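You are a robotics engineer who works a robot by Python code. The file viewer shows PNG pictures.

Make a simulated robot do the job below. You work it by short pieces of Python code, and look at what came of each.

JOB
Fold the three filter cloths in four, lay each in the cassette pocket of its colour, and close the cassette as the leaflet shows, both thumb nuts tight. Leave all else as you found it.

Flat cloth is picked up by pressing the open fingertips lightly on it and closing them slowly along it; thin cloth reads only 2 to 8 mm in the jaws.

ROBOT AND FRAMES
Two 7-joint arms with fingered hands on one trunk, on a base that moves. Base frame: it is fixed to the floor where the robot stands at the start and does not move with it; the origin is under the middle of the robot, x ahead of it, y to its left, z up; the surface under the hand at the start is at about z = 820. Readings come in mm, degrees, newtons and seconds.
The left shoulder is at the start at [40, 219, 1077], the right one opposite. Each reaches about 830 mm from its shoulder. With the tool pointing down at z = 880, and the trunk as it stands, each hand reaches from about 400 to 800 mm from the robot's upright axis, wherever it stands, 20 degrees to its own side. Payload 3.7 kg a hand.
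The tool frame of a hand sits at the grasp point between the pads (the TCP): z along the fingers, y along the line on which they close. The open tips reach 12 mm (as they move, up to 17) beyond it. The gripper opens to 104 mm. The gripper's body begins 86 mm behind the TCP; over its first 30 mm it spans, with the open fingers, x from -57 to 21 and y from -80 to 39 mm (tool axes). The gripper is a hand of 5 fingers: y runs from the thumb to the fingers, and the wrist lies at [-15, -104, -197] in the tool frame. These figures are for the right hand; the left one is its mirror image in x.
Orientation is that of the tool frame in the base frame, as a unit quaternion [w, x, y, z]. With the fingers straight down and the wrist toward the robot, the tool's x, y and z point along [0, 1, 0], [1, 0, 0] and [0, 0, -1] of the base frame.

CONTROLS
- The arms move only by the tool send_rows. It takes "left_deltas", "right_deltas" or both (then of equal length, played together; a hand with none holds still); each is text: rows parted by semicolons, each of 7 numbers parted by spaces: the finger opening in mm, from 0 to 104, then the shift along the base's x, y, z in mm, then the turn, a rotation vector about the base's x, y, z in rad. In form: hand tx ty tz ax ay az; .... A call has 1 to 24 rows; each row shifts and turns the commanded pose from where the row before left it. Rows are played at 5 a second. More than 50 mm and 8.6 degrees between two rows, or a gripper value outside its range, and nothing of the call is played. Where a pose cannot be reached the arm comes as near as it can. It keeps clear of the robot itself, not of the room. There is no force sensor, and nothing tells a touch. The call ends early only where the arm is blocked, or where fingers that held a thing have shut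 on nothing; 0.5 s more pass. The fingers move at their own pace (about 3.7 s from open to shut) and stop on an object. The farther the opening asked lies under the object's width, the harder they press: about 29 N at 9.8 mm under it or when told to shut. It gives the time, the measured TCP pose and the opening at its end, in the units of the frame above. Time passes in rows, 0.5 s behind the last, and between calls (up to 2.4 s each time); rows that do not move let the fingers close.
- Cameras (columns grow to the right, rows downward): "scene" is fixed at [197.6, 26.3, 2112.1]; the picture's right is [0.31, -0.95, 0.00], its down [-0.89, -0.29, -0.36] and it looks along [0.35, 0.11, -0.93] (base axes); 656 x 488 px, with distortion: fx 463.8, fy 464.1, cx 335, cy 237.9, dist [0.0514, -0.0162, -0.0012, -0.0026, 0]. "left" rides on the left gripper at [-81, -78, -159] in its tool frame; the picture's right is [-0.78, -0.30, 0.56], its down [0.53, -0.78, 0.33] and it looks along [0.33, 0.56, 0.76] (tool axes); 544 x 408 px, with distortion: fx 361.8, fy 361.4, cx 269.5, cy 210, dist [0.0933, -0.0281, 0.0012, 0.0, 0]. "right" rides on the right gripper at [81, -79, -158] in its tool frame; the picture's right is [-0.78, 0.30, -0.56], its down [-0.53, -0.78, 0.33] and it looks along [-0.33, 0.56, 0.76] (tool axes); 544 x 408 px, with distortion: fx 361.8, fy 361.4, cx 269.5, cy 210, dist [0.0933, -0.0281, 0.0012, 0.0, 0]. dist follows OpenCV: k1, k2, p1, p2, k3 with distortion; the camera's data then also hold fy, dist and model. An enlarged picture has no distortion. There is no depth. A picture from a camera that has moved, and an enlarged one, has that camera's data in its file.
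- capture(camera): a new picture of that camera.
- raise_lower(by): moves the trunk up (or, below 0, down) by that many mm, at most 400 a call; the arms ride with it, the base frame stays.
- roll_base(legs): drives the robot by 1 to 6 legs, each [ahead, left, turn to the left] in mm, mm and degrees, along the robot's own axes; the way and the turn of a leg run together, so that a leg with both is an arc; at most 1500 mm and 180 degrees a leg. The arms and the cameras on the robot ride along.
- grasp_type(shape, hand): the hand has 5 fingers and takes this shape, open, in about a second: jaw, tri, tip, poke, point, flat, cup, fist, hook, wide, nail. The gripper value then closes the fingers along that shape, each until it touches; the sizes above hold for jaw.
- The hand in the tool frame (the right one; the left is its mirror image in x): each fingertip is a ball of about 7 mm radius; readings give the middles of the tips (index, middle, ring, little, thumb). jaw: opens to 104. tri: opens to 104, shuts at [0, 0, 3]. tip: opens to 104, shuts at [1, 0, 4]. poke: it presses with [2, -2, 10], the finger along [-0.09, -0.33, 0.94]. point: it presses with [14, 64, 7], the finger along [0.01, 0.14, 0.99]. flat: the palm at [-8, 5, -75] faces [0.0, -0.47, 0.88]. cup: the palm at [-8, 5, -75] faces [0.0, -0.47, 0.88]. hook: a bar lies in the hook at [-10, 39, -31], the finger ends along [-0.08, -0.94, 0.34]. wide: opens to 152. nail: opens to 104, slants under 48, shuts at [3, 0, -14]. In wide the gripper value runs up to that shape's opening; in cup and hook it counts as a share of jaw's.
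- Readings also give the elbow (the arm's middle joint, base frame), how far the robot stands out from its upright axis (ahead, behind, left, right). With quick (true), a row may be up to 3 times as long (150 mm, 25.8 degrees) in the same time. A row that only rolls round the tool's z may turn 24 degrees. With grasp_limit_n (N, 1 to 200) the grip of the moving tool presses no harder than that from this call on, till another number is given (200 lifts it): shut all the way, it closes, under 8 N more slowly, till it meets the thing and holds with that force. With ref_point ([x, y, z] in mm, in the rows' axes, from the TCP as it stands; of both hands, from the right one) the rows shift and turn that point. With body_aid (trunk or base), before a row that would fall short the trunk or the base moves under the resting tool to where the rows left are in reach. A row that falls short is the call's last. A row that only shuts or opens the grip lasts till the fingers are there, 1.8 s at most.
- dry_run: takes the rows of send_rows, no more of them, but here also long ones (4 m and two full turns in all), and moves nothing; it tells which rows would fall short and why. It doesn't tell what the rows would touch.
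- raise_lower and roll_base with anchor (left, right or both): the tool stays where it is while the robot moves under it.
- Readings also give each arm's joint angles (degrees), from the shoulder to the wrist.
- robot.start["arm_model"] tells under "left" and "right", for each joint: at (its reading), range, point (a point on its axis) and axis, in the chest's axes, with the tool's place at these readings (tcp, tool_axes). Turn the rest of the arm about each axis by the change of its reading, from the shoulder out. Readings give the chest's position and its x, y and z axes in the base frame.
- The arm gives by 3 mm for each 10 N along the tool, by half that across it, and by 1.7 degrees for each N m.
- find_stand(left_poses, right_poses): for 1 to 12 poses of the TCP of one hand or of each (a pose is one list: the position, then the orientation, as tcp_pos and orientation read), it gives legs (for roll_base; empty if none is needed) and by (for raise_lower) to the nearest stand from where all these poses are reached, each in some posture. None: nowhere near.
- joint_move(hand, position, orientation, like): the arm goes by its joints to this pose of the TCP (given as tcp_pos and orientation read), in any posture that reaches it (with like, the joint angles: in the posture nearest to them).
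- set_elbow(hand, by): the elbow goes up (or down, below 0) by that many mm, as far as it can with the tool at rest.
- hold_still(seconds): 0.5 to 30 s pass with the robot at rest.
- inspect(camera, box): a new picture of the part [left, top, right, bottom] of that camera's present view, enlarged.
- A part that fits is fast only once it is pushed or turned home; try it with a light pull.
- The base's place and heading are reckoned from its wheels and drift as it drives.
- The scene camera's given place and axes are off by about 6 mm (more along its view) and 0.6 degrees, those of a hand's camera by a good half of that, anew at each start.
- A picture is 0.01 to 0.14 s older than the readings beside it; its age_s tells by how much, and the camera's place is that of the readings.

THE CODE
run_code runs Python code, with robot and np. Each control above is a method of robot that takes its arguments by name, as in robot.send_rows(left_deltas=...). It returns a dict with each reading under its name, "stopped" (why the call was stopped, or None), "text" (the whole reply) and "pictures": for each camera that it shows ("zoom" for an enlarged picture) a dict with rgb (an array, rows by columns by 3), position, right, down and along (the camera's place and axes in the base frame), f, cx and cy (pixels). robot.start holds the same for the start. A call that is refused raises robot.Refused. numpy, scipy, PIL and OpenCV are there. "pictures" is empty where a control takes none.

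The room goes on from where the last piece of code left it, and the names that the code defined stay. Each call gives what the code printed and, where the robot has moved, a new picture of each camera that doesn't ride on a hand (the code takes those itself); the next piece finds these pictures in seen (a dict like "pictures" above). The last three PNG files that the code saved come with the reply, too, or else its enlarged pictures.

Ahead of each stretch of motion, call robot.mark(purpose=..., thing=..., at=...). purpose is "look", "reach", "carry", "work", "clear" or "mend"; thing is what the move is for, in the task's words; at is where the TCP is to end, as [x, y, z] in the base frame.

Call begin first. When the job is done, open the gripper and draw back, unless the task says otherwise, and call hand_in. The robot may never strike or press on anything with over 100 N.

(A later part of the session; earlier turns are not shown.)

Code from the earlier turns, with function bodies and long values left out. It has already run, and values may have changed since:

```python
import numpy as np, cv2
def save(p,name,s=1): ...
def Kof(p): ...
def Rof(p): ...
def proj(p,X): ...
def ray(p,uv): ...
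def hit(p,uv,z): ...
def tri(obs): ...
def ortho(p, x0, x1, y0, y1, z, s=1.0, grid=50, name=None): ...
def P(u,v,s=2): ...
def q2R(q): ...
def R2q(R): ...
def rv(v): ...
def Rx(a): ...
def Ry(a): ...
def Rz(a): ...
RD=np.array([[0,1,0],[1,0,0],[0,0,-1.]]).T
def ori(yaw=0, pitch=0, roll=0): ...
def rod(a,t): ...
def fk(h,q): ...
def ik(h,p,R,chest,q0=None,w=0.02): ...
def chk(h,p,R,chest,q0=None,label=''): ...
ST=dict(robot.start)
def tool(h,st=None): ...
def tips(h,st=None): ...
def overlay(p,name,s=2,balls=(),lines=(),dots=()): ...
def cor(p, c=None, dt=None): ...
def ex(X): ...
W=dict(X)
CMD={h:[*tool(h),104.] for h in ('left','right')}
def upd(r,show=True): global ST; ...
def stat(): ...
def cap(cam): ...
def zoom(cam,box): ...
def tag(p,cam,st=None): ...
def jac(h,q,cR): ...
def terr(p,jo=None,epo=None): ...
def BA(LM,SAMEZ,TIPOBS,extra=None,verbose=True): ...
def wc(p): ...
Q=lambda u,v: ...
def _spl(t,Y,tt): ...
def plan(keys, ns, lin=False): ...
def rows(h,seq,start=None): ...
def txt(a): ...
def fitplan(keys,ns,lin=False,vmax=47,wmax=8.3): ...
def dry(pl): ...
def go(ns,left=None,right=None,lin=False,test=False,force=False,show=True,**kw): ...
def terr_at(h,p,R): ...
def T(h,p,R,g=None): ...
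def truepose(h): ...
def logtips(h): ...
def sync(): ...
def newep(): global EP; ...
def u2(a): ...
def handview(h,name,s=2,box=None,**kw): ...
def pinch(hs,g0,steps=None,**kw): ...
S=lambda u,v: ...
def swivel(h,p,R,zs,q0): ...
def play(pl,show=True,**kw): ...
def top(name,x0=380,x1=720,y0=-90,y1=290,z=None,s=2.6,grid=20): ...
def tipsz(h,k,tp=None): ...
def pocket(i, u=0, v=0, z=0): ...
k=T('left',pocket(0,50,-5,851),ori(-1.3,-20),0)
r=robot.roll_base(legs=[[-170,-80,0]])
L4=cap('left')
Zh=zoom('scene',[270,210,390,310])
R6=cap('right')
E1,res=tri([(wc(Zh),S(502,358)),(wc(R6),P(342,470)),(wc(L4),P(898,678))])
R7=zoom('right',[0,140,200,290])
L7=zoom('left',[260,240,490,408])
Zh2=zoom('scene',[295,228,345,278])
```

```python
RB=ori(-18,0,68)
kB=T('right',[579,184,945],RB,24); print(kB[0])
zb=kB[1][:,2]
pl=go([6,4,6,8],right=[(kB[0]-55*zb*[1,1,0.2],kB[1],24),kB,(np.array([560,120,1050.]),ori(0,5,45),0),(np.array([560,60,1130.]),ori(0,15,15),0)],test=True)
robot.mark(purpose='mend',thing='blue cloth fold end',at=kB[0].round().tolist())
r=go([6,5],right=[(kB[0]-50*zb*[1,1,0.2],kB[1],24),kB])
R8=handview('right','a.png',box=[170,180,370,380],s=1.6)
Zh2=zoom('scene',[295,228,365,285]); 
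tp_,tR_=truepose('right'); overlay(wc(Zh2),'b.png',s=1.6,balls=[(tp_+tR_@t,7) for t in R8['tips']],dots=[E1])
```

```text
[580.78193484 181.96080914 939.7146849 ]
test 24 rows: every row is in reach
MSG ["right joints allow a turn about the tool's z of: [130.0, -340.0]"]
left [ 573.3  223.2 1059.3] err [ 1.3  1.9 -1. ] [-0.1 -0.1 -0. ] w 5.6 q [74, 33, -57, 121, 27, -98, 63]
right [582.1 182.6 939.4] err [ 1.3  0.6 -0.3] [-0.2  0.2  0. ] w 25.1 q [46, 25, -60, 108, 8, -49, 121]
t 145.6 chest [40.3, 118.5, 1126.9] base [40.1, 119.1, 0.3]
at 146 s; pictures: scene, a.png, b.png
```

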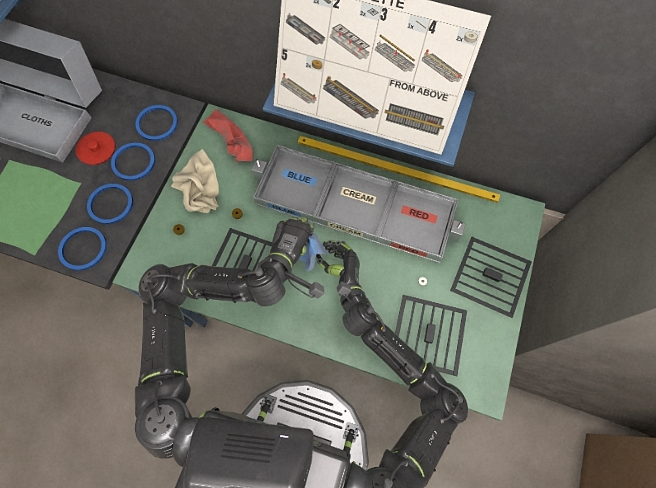

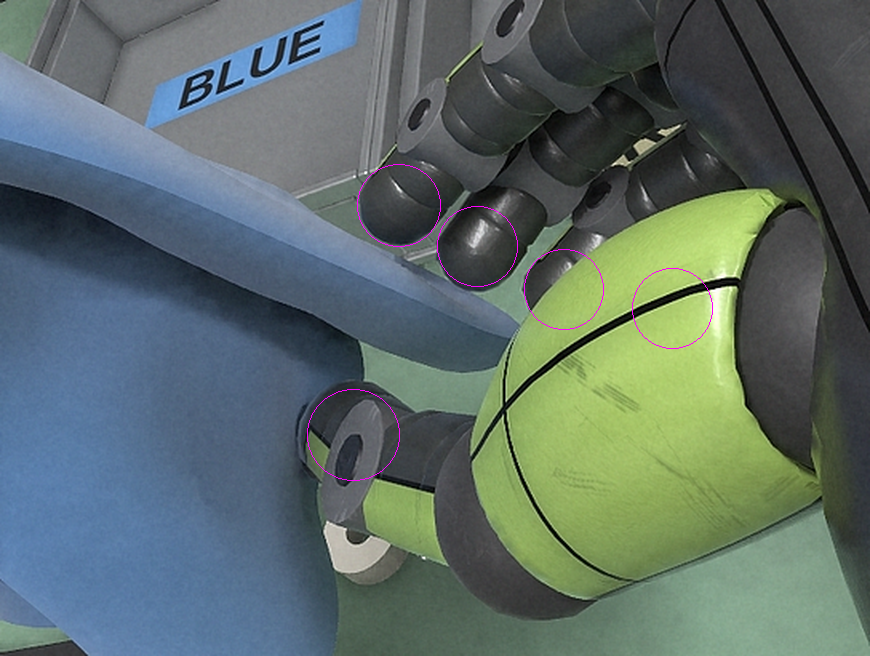

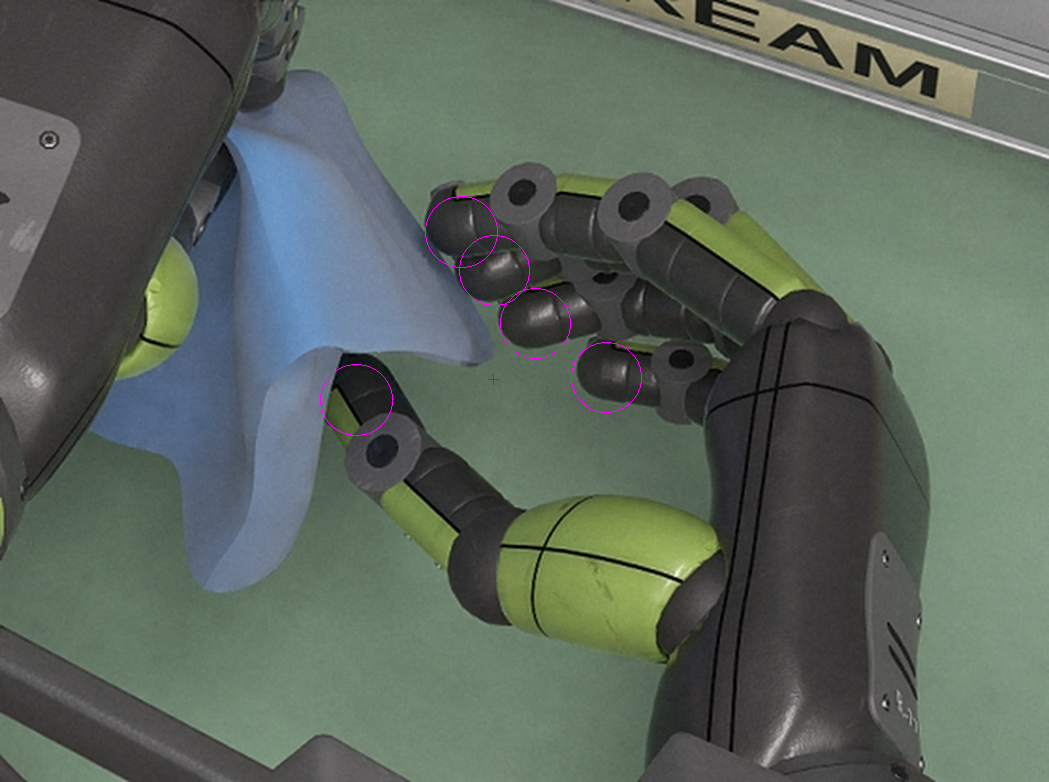

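```python
p=CMD['right'][0]
r=go([1,1],right=[(p+[2,5,0],None,14),(None,None,0)],show=False); r=go([2],right=[(None,None,0)],show=False); logtips('right')
R8=cap('right'); save(R8,'c.png',1.5)
pl_=CMD['left'][0].copy()
r=go([1],left=[(None,None,30)],show=False)
r=go([4,6,7],left=[(pl_+[-15,50,25],ori(0,20,-15),30),(np.array([550,310,1040.]),ori(0,10,-45),26),(np.array([550,320,960.]),ori(10,0,-65),26)],
     right=[(np.array([578,165,965.]),ori(-14,0,62),0),(np.array([565,140,1060.]),ori(-5,8,40),0),(np.array([560,120,1150.]),ori(0,15,15),0)]); logtips('right')
L4=cap('left'); save(L4,'b.png',2)
Zh=zoom('scene',[285,210,395,310]); save(Zh,'a.png',1.6)
```

```text
MSG ["right joints allow a turn about the tool's z of: [130.0, -340.0]"]
MSG ["right joints allow a turn about the tool's z of: [130.0, -340.0]"]
right jaw 0.0 [[7.9, 2.3, 4.0], [-11.4, 2.9, 5.1], [-28.1, -1.5, 0.0], [-42.6, 2.2, -12.0], [-0.4, -11.3, 4.1]]
MSG ["left joints allow a turn about the tool's z of: [230.0, -100.0]"]
MSG ["left joints allow a turn about the tool's z of: [180.0, -150.0]", "right joints allow a turn about the tool's z of: [130.0, -160.0]"]
left [551.1 321.3 958.6] err [ 1.1  1.3 -1.4] [-0.2 -0.1 -0. ] w 26.7 q [20, 58, -19, 111, 84, -35, 53]
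right [ 560.3  121.7 1149.4] err [ 0.3  1.7 -0.6] [-0.2  0.1  0.2] w 0.0 q [99, 23, -66, 104, 56, -90, 78]
t 153.8 chest [39.8, 119.7, 1125.9] base [40.1, 119.1, 0.3]
right jaw 0.0 [[7.9, 2.3, 4.0], [-11.4, 2.9, 5.1], [-28.1, -1.5, 0.0], [-42.6, 2.2, -12.0], [-0.3, -9.7, 4.5]]
at 154 s; pictures: scene, c.png, b.png, a.png
```

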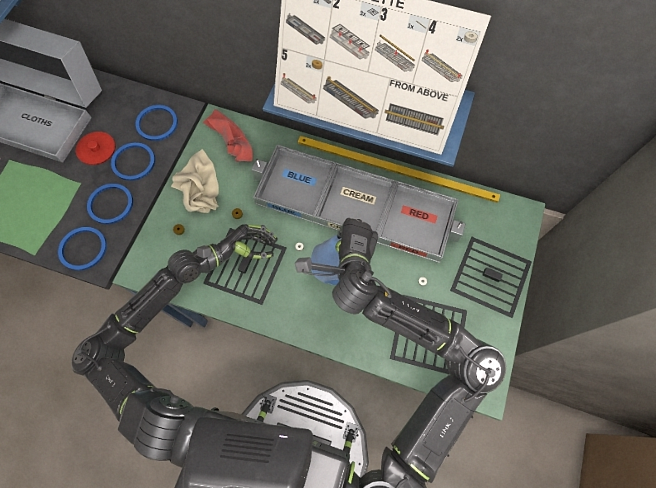

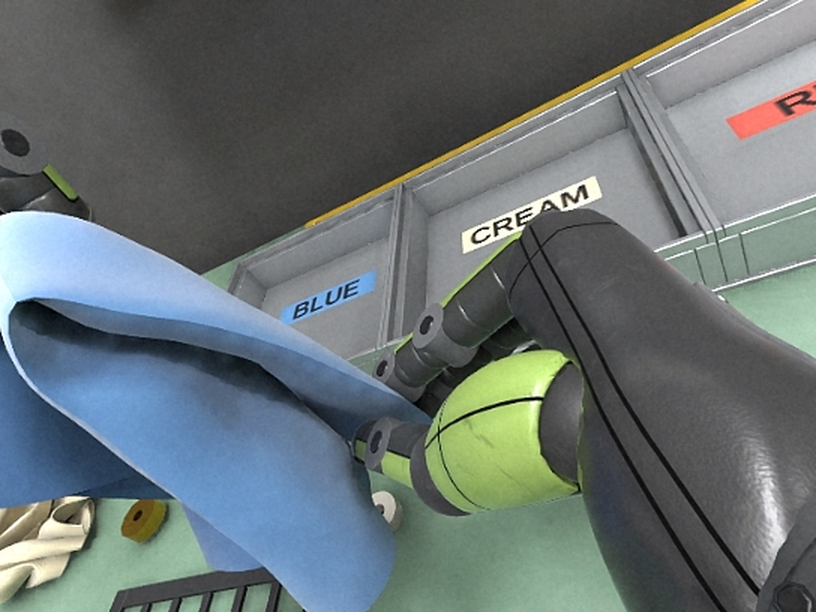

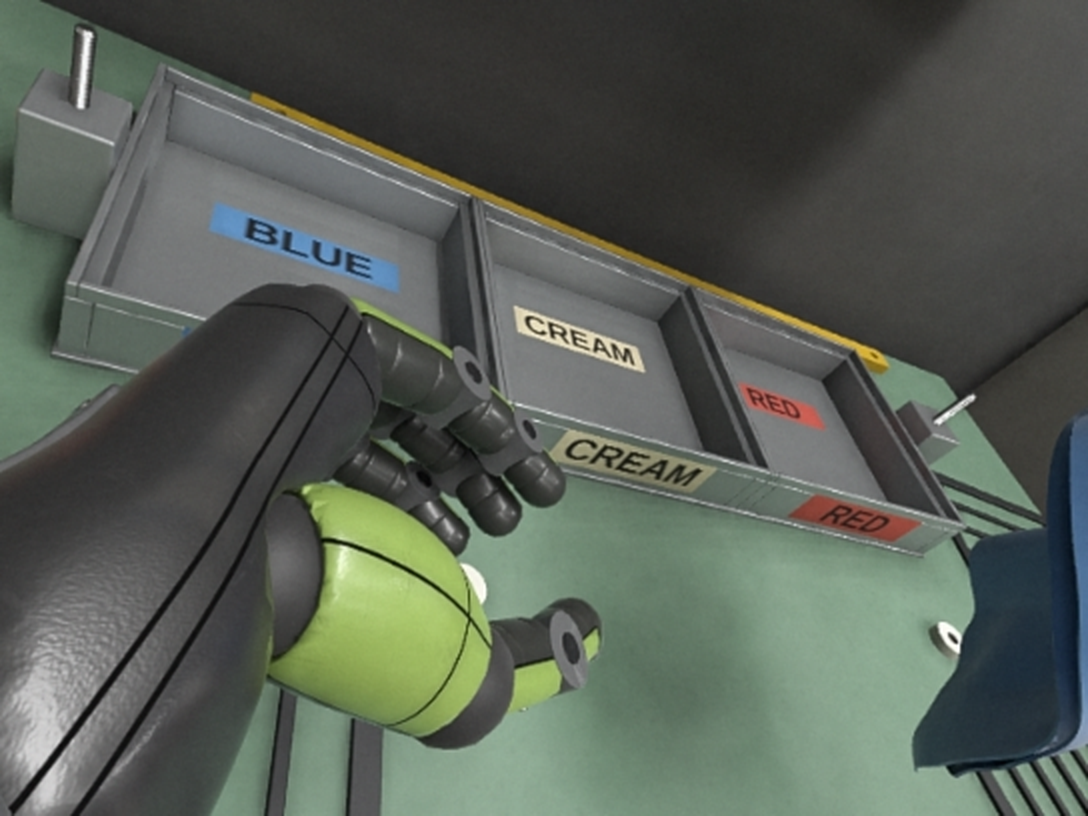

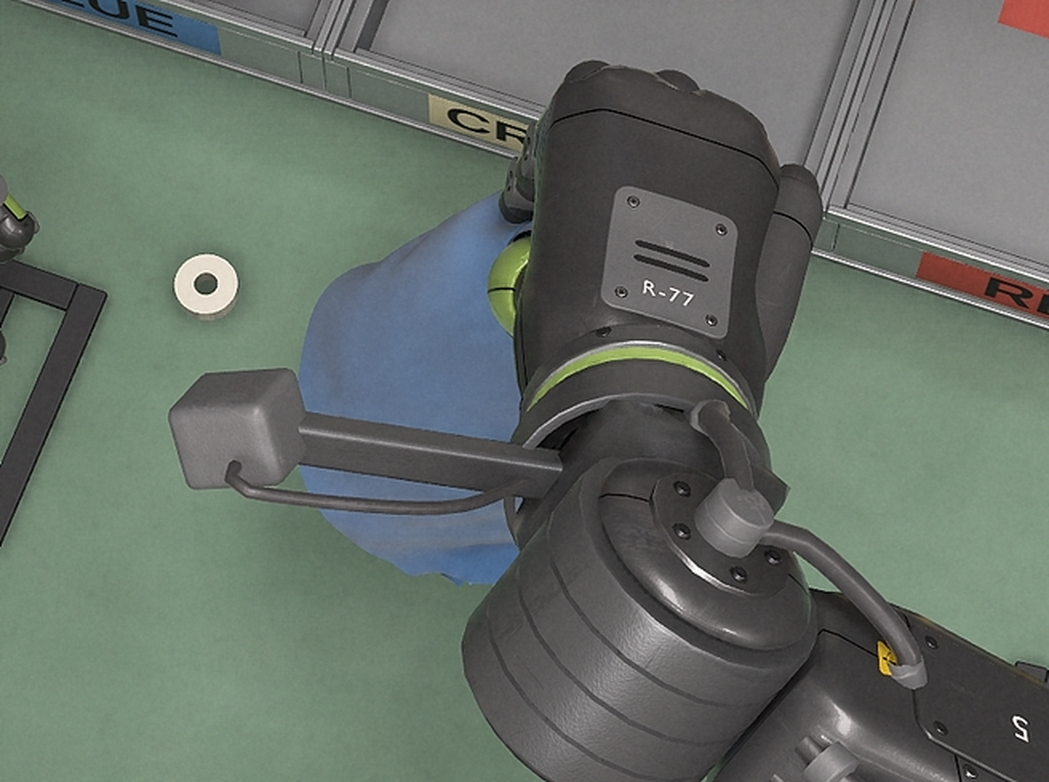

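```python
R6=cap('right'); save(R6,'a.png',2)
L7=zoom('left',[420,190,544,408]); save(L7,'b.png',2)
Zh2=zoom('scene',[305,225,355,290]); save(Zh2,'c.png',1.6)
```

```text
at 155 s; pictures: a.png, b.png, c.png
```

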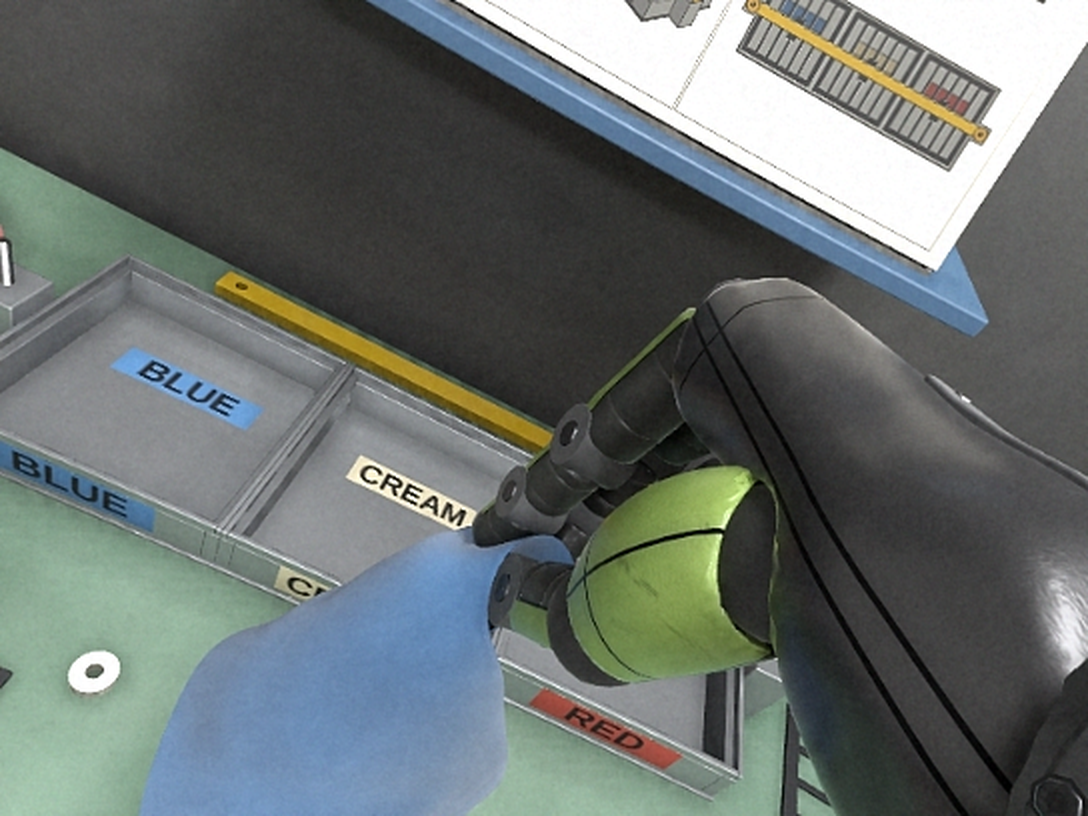

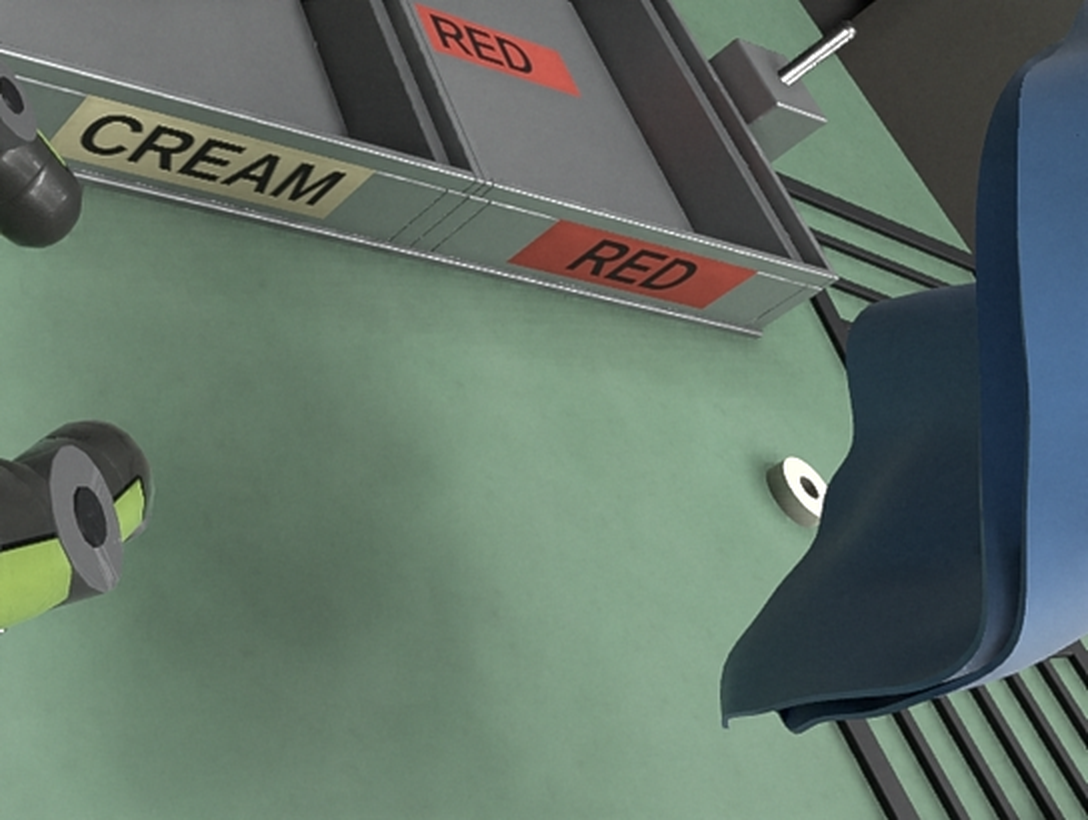

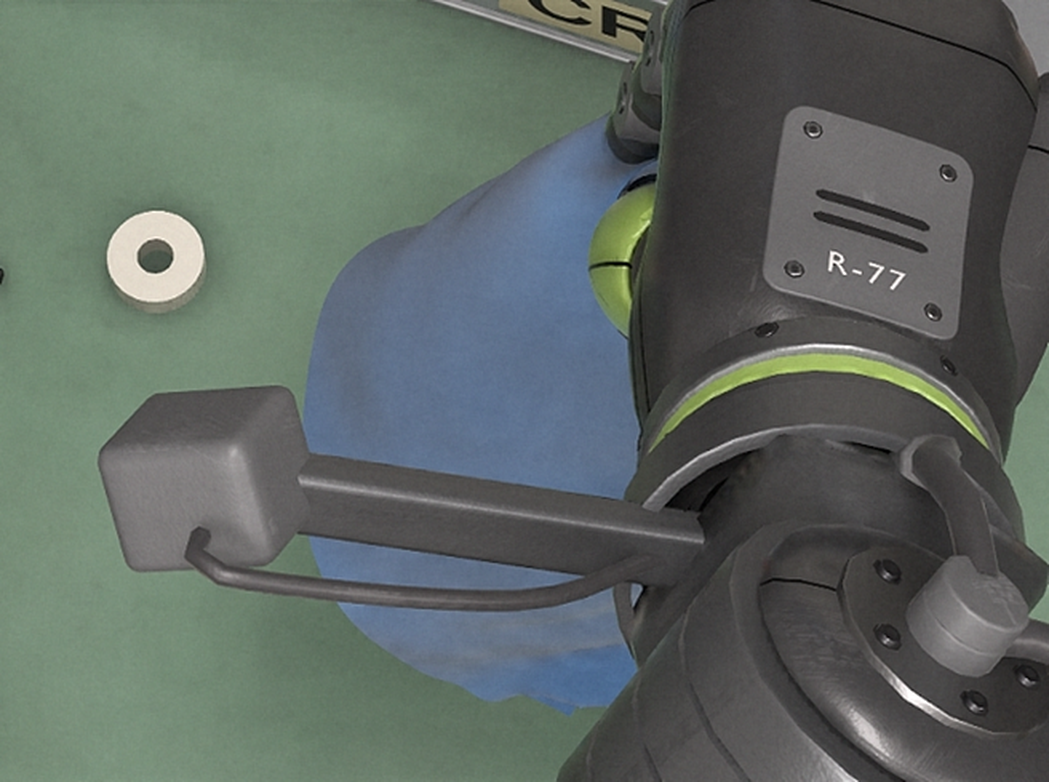

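```python
for a,b in [((420,228),(1025,65)),((345,270),(1025,65)),((570,714),(725,725)),((485,700),(795,730)),((330,580),(1005,670)),((308,400),(1027,370))]:
    print(a,b,*tri([(wc(Zh2),S(*a)),(wc(L7),P(*b))]))
print(tri([(wc(Zh2),S(420,228)),(wc(R6),P(268,622))]),tri([(wc(Zh2),S(345,270)),(wc(R6),P(205,655))]))
def epi(p,uv,q,name,zs,s=2):
    overlay(wc(q),name,s=s,dots=[hit(wc(p),uv,z) for z in zs])
epi(L7,P(1025,65),Zh2,'a.png',np.arange(900,1040,10),1.6)
epi(L7,P(1025,65),R6,'b.png',np.arange(900,1040,10),2)
```

```text
(420, 228) (1025, 65) [ 567.8  183.3 1040.6] [0.7 0.7]
(345, 270) (1025, 65) [ 557.2  196.2 1043. ] [4.5 4.5]
(570, 714) (725, 725) [513.7 133.6 908. ] [0.8 0.8]
(485, 700) (795, 730) [504.7 150.1 932.7] [1. 1.]
(330, 580) (1005, 670) [499.5 183.1 990.1] [3.8 3.8]
(308, 400) (1027, 370) [ 528.1  195.5 1020.5] [2.5 2.5]
(array([ 565.3,  182.8, 1046.4]), array([0.7, 0.7])) (array([ 566.4,  201.4, 1002.7]), array([0.6, 0.6]))
at 155 s; pictures: a.png, b.png
```

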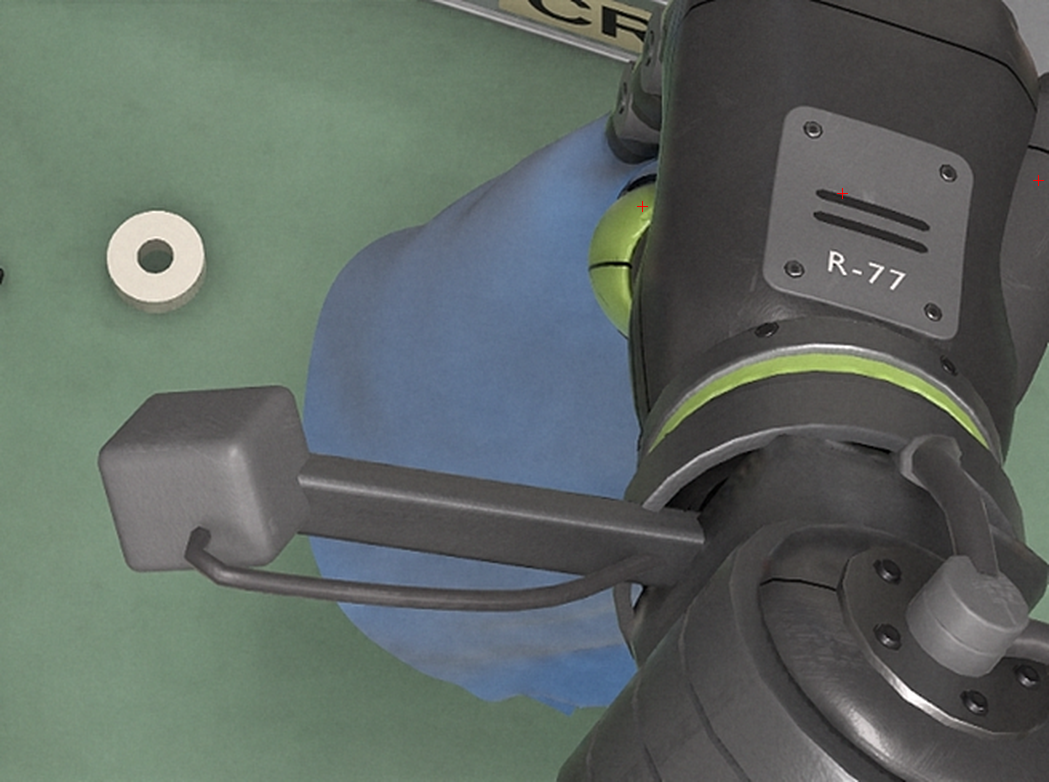

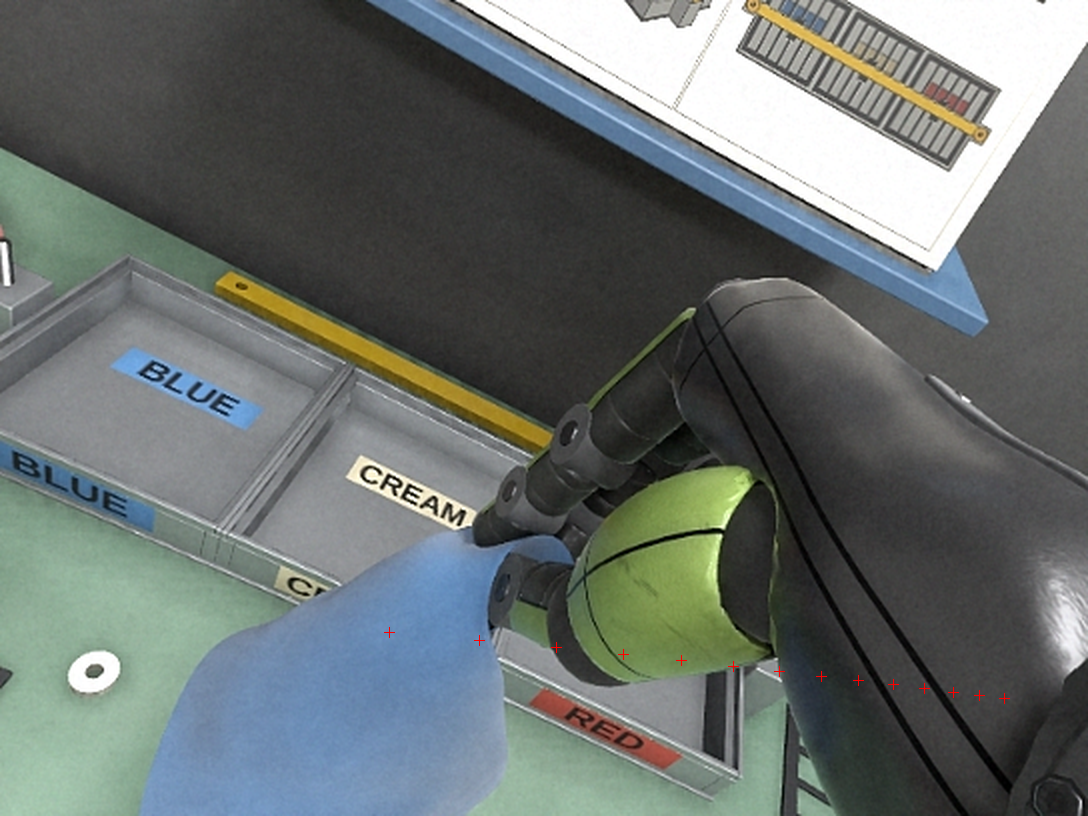

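```python
tp_,tR_=truepose('right'); print(tp_)
for uv in [(855,315),(975,283),(850,430),(1025,65)]:
    print(uv)
    p=wc(L7); v=ray(p,P(*uv))
    for d in range(300,480,30):
        X_=p['position']+v*d; print('  ',d,X_.round(0),round(np.linalg.norm(X_-tp_)),round(np.linalg.norm(X_-[513.7,133.6,908])))
L8=zoom('left',[440,290,544,408]); save(L8,'a.png',2)
L9=zoom('left',[470,190,544,290]); save(L9,'b.png',2)
R9=zoom('right',[170,230,330,370]); save(R9,'c.png',2)
```

```text
[ 555.93595953  125.56391371 1152.04854632]
(855, 315)
   300 [560. 159. 987.] 169 95
   330 [571. 133. 975.] 178 88
   360 [582. 108. 964.] 191 92
   390 [593.  82. 952.] 208 104
   420 [604.  57. 941.] 227 123
   450 [614.  31. 930.] 249 145
(975, 283)
   300 [ 557.  150. 1004.] 150 107
   330 [568. 124. 995.] 158 103
   360 [579.  98. 985.] 171 107
   390 [589.  71. 975.] 188 119
   420 [600.  45. 966.] 208 136
   450 [610.  19. 956.] 230 158
(850, 430)
   300 [544. 158. 975.] 181 77
   330 [553. 132. 962.] 190 67
   360 [562. 107. 949.] 204 69
   390 [571.  81. 937.] 220 83
   420 [580.  55. 924.] 240 104
   450 [590.  30. 911.] 261 129
(1025, 65)
   300 [ 584.  153. 1033.] 125 145
   330 [ 597.  127. 1026.] 132 145
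   360 [ 610.  101. 1019.] 145 151
   390 [ 623.   75. 1013.] 163 162
   420 [ 636.   49. 1006.] 184 178
   450 [650.  23. 999.] 207 198
at 155 s; pictures: a.png, b.png, c.png
```

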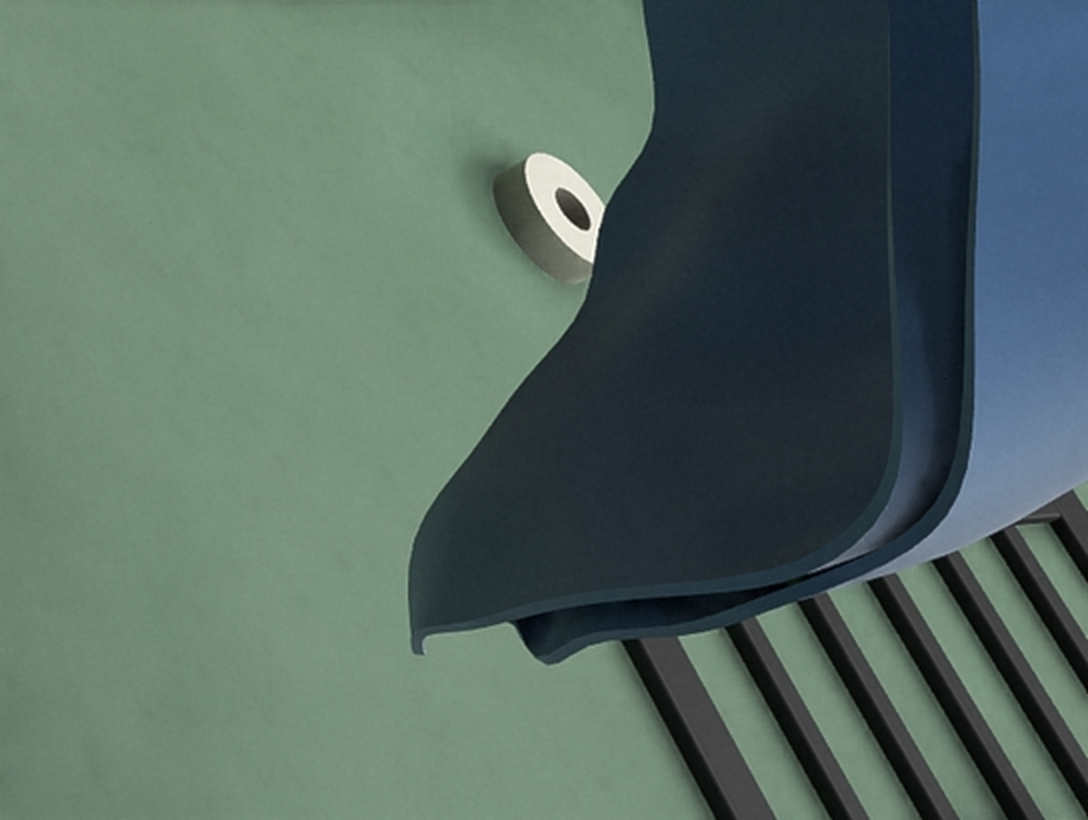

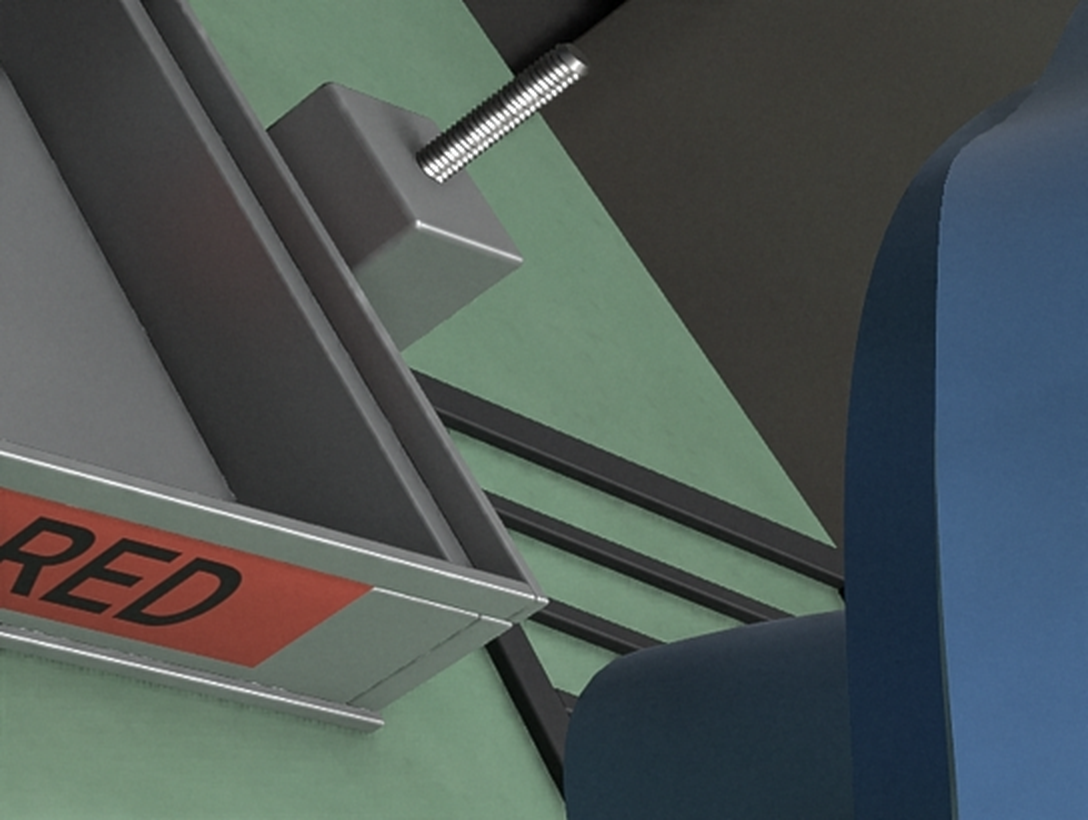

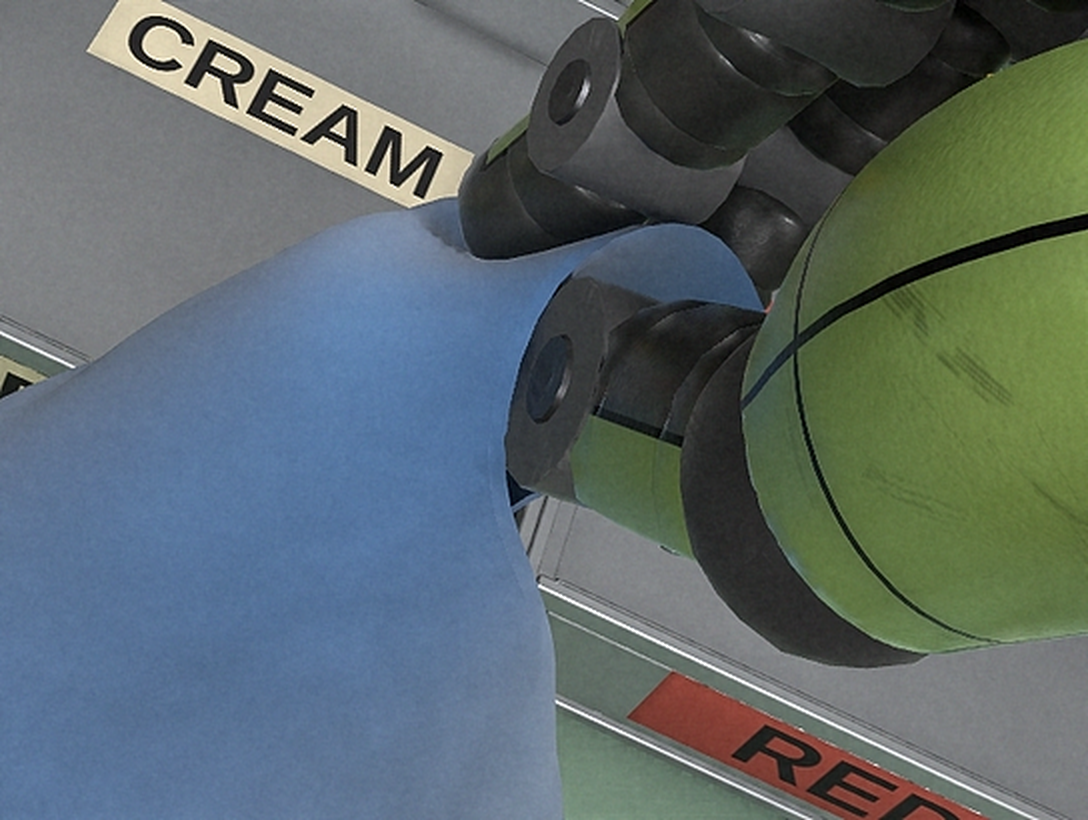

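```python
Rer=Rz(-20)@Ry(-48)@Rz(80)@RD
r=go([12],right=[(np.array([590,90,1185.]),Rer,0)],left=[(np.array([540,290,965.]),ori(-8,0,-68),26)]); logtips('right')
L4=cap('left'); save(L4,'b.png',2)
Zh=zoom('scene',[295,205,395,300]); save(Zh,'a.png',1.6)
R6=cap('right'); save(R6,'c.png',2)
```

```text
MSG ["left joints allow a turn about the tool's z of: [110.0, -150.0]", "right joints allow a turn about the tool's z of: [80.0, -170.0]"]
left [541.3 291.2 964.3] err [ 1.3  1.2 -0.7] [-0.3 -0.2  0.2] w 26.7 q [27, 50, -19, 99, 105, -51, 27]
right [ 590.7   90.4 1184.2] err [ 0.7  0.4 -0.8] [-0.  -0.2  0.1] w 0.0 q [109, 28, -78, 104, 58, -72, 5]
t 159.0 chest [40.0, 119.6, 1127.0] base [40.1, 119.1, 0.3]
right jaw 0.0 [[7.9, 2.3, 4.0], [-11.4, 2.9, 5.1], [-28.1, -1.5, 0.0], [-42.6, 2.2, -12.0], [-0.3, -9.7, 4.5]]
at 160 s; pictures: scene, b.png, a.png, c.png
```

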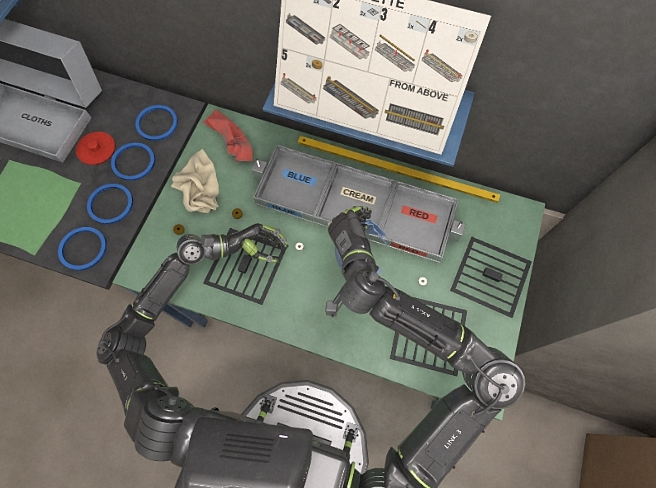

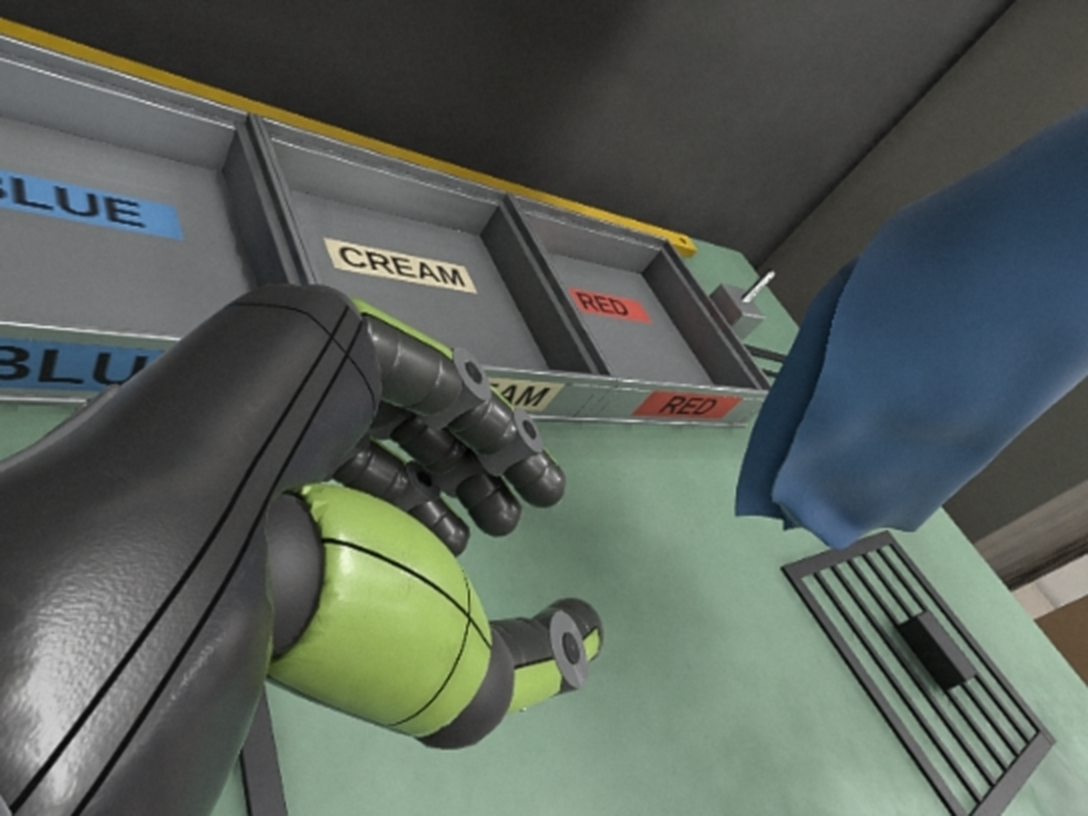

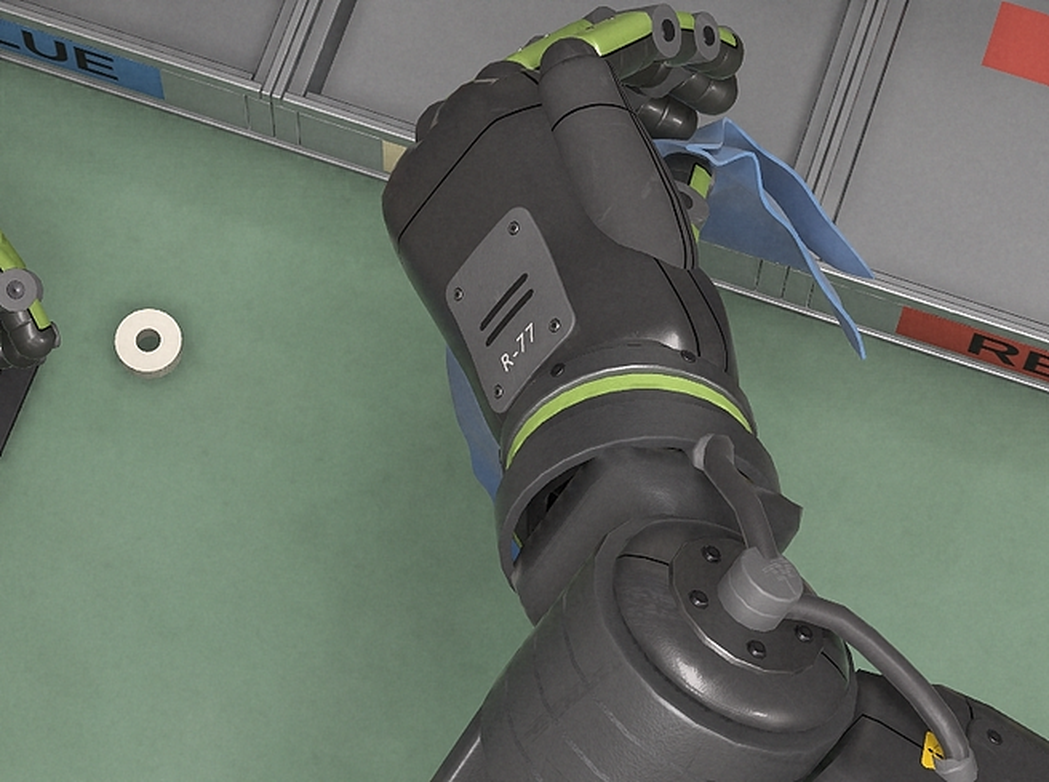

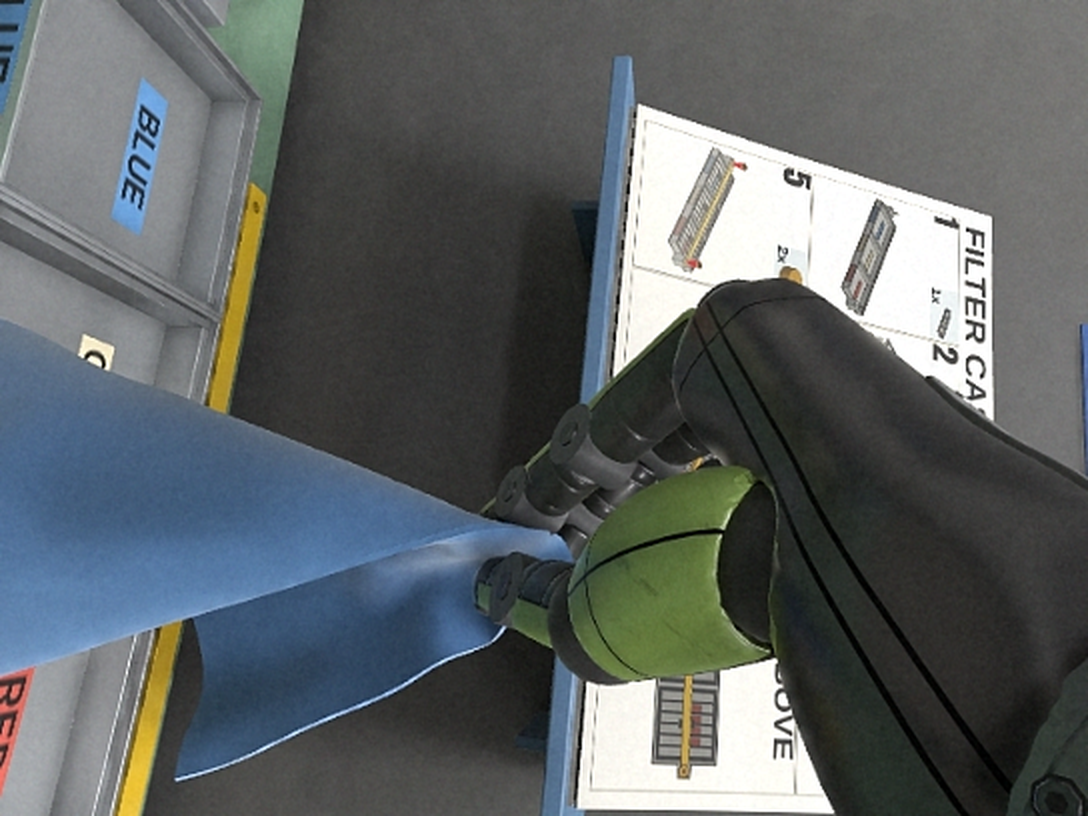

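```python
def ray_plane(p,uv,q,u1,u2_):
    p=wc(p); q=wc(q); nrm=np.cross(ray(q,u1),ray(q,u2_)); v=ray(p,uv)
    return p['position']+v*(nrm@(q['position']-p['position']))/(nrm@v)
tp_,tR_=truepose('right'); print(tp_)
for uv in [(915,531),(1088,378),(990,465)]:
    X_=ray_plane(L4,P(*uv),R6,P(250,595),P(0,672)); print(uv,X_.round(0),np.linalg.norm(X_-tp_))
for uv in [(915,531),(840,548),(737,515)]:
    p=wc(L4); v=ray(p,P(*uv))
    for d in range(340,460,20):
        X_=p['position']+v*d; print('  ',uv,d,X_.round(0),round(np.linalg.norm(X_-tp_)),(proj(wc(Zh),X_)*1.6).round())
L8=zoom('left',[350,190,520,300]); save(L8,'a.png',2)
```

```text
[ 586.29311523   94.85117844 1186.51757365]
(915, 531) [534.  -1. 934.] 275.34087143348995
(1088, 378) [ 543.   45. 1047.] 154.49780163136037
(990, 465) [538.  22. 991.] 214.34332630859788
   (915, 531) 340 [520. 103. 975.] 222 [530. 603.]
   (915, 531) 360 [522.  85. 968.] 228 [589. 620.]
   (915, 531) 380 [525.  66. 961.] 236 [646. 636.]
   (915, 531) 400 [527.  48. 953.] 245 [703. 652.]
   (915, 531) 420 [530.  30. 946.] 256 [760. 668.]
   (915, 531) 440 [533.  11. 939.] 267 [816. 684.]
   (840, 548) 340 [528. 116. 951.] 244 [499. 591.]
   (840, 548) 360 [531.  98. 942.] 251 [554. 606.]
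   (840, 548) 380 [534.  80. 933.] 259 [609. 621.]
   (840, 548) 400 [537.  63. 924.] 269 [663. 636.]
   (840, 548) 420 [540.  45. 915.] 280 [716. 651.]
   (840, 548) 440 [543.  27. 906.] 291 [769. 666.]
   (737, 515) 340 [560. 135. 929.] 262 [471. 503.]
   (737, 515) 360 [565. 118. 919.] 269 [523. 514.]
   (737, 515) 380 [569. 102. 909.] 278 [575. 524.]
   (737, 515) 400 [574.  85. 899.] 288 [626. 534.]
   (737, 515) 420 [579.  69. 889.] 299 [676. 544.]
   (737, 515) 440 [584.  52. 879.] 311 [725. 554.]
at 162 s; pictures: a.png
```

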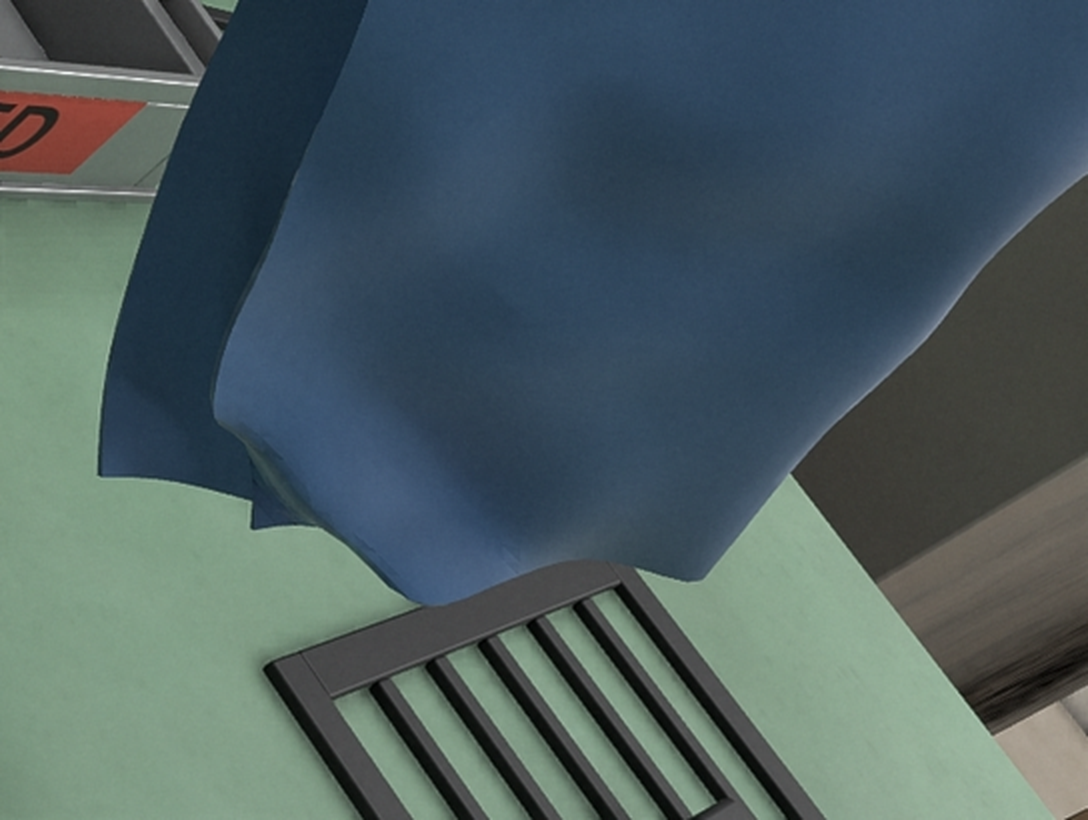

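```python
for a,p in [(-50,[600,60,1185]),(-70,[600,30,1185]),(-70,[620,0,1185]),(-90,[620,-20,1185])]:
    R=Rz(a)@Rer; print(a,p,(R@[-15,-104,-197]).round(0))
    pl=go([12],right=[(np.array(p,float),R,0)],test=True)
ch=np.array(ST['chest position'])
for yw in (45,60,80):
    chk('left',[560,40,965],ori(yw,0,-70),ch,ST['left_joint angles'],label=str(yw))
```

```text
-50 [600, 60, 1185] [-150.  104.  129.]
test 12 rows: every row is in reach
-70 [600, 30, 1185] [-105.  149.  129.]
test 12 rows: every row is in reach
-70 [620, 0, 1185] [-105.  149.  129.]
test 12 rows: every row is in reach
-90 [620, -20, 1185] [-48. 176. 129.]
test 15 rows: every row is in reach
45 left [560, 40, 965] err 0.0 q [ 25.  -4. -48. 111. -32. -74. 117.] marg 19 j2 elb [223. 301. 847.]
60 left [560, 40, 965] err 0.0 q [ 24. -13. -51. 104. -50. -84. 125.] marg 10 j2 elb [217. 253. 854.]
80 left [560, 40, 965] err 0.0 q [  33.  -21.  -56.   87.  -60. -103.  140.] marg 2 j2 elb [245. 210. 889.]
at 162 s; pictures: scene
```

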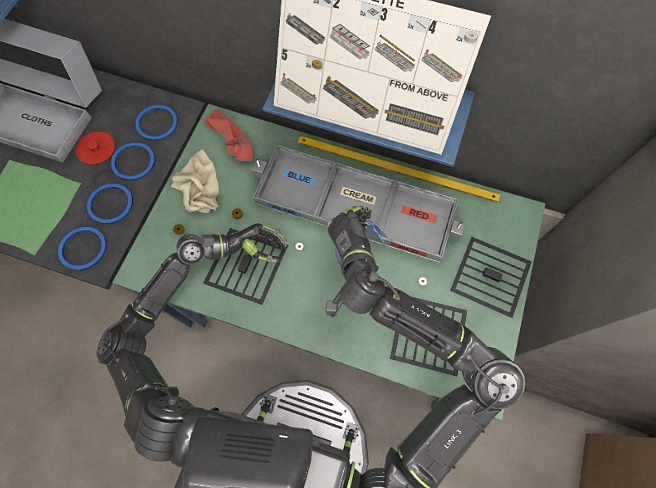

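```python
r=go([15],right=[(np.array([620,30,1185.]),Rz(-90)@Rer,0)],left=[(np.array([490,190,970.]),ori(38,0,-68),26)]); logtips('right')
L4=cap('left'); save(L4,'b.png',2)
Zh=zoom('scene',[305,215,405,305]); save(Zh,'a.png',1.6)
R6=cap('right'); save(R6,'c.png',2)
```

```text
MSG ["left joints allow a turn about the tool's z of: [330.0, -50.0]", "right joints allow a turn about the tool's z of: [0.0, -40.0]"]
left [490.9 191.3 969. ] err [ 0.9  1.3 -1. ] [-0. -0.  0.] w 26.7 q [10, 21, -29, 141, -6, -72, 104]
right [ 620.9   30.8 1184.7] err [ 0.9  0.8 -0.3] [-0.2  0.2  0.2] w 0.0 q [112, -23, -100, 16, 47, -112, 29]
t 165.9 chest [39.9, 119.8, 1126.2] base [40.0, 119.1, 0.3]
right jaw 0.0 [[7.9, 2.3, 4.0], [-11.4, 2.9, 5.1], [-28.1, -1.5, 0.0], [-42.6, 2.2, -12.0], [0.2, -8.9, 4.4]]
at 167 s; pictures: scene, b.png, a.png, c.png
```

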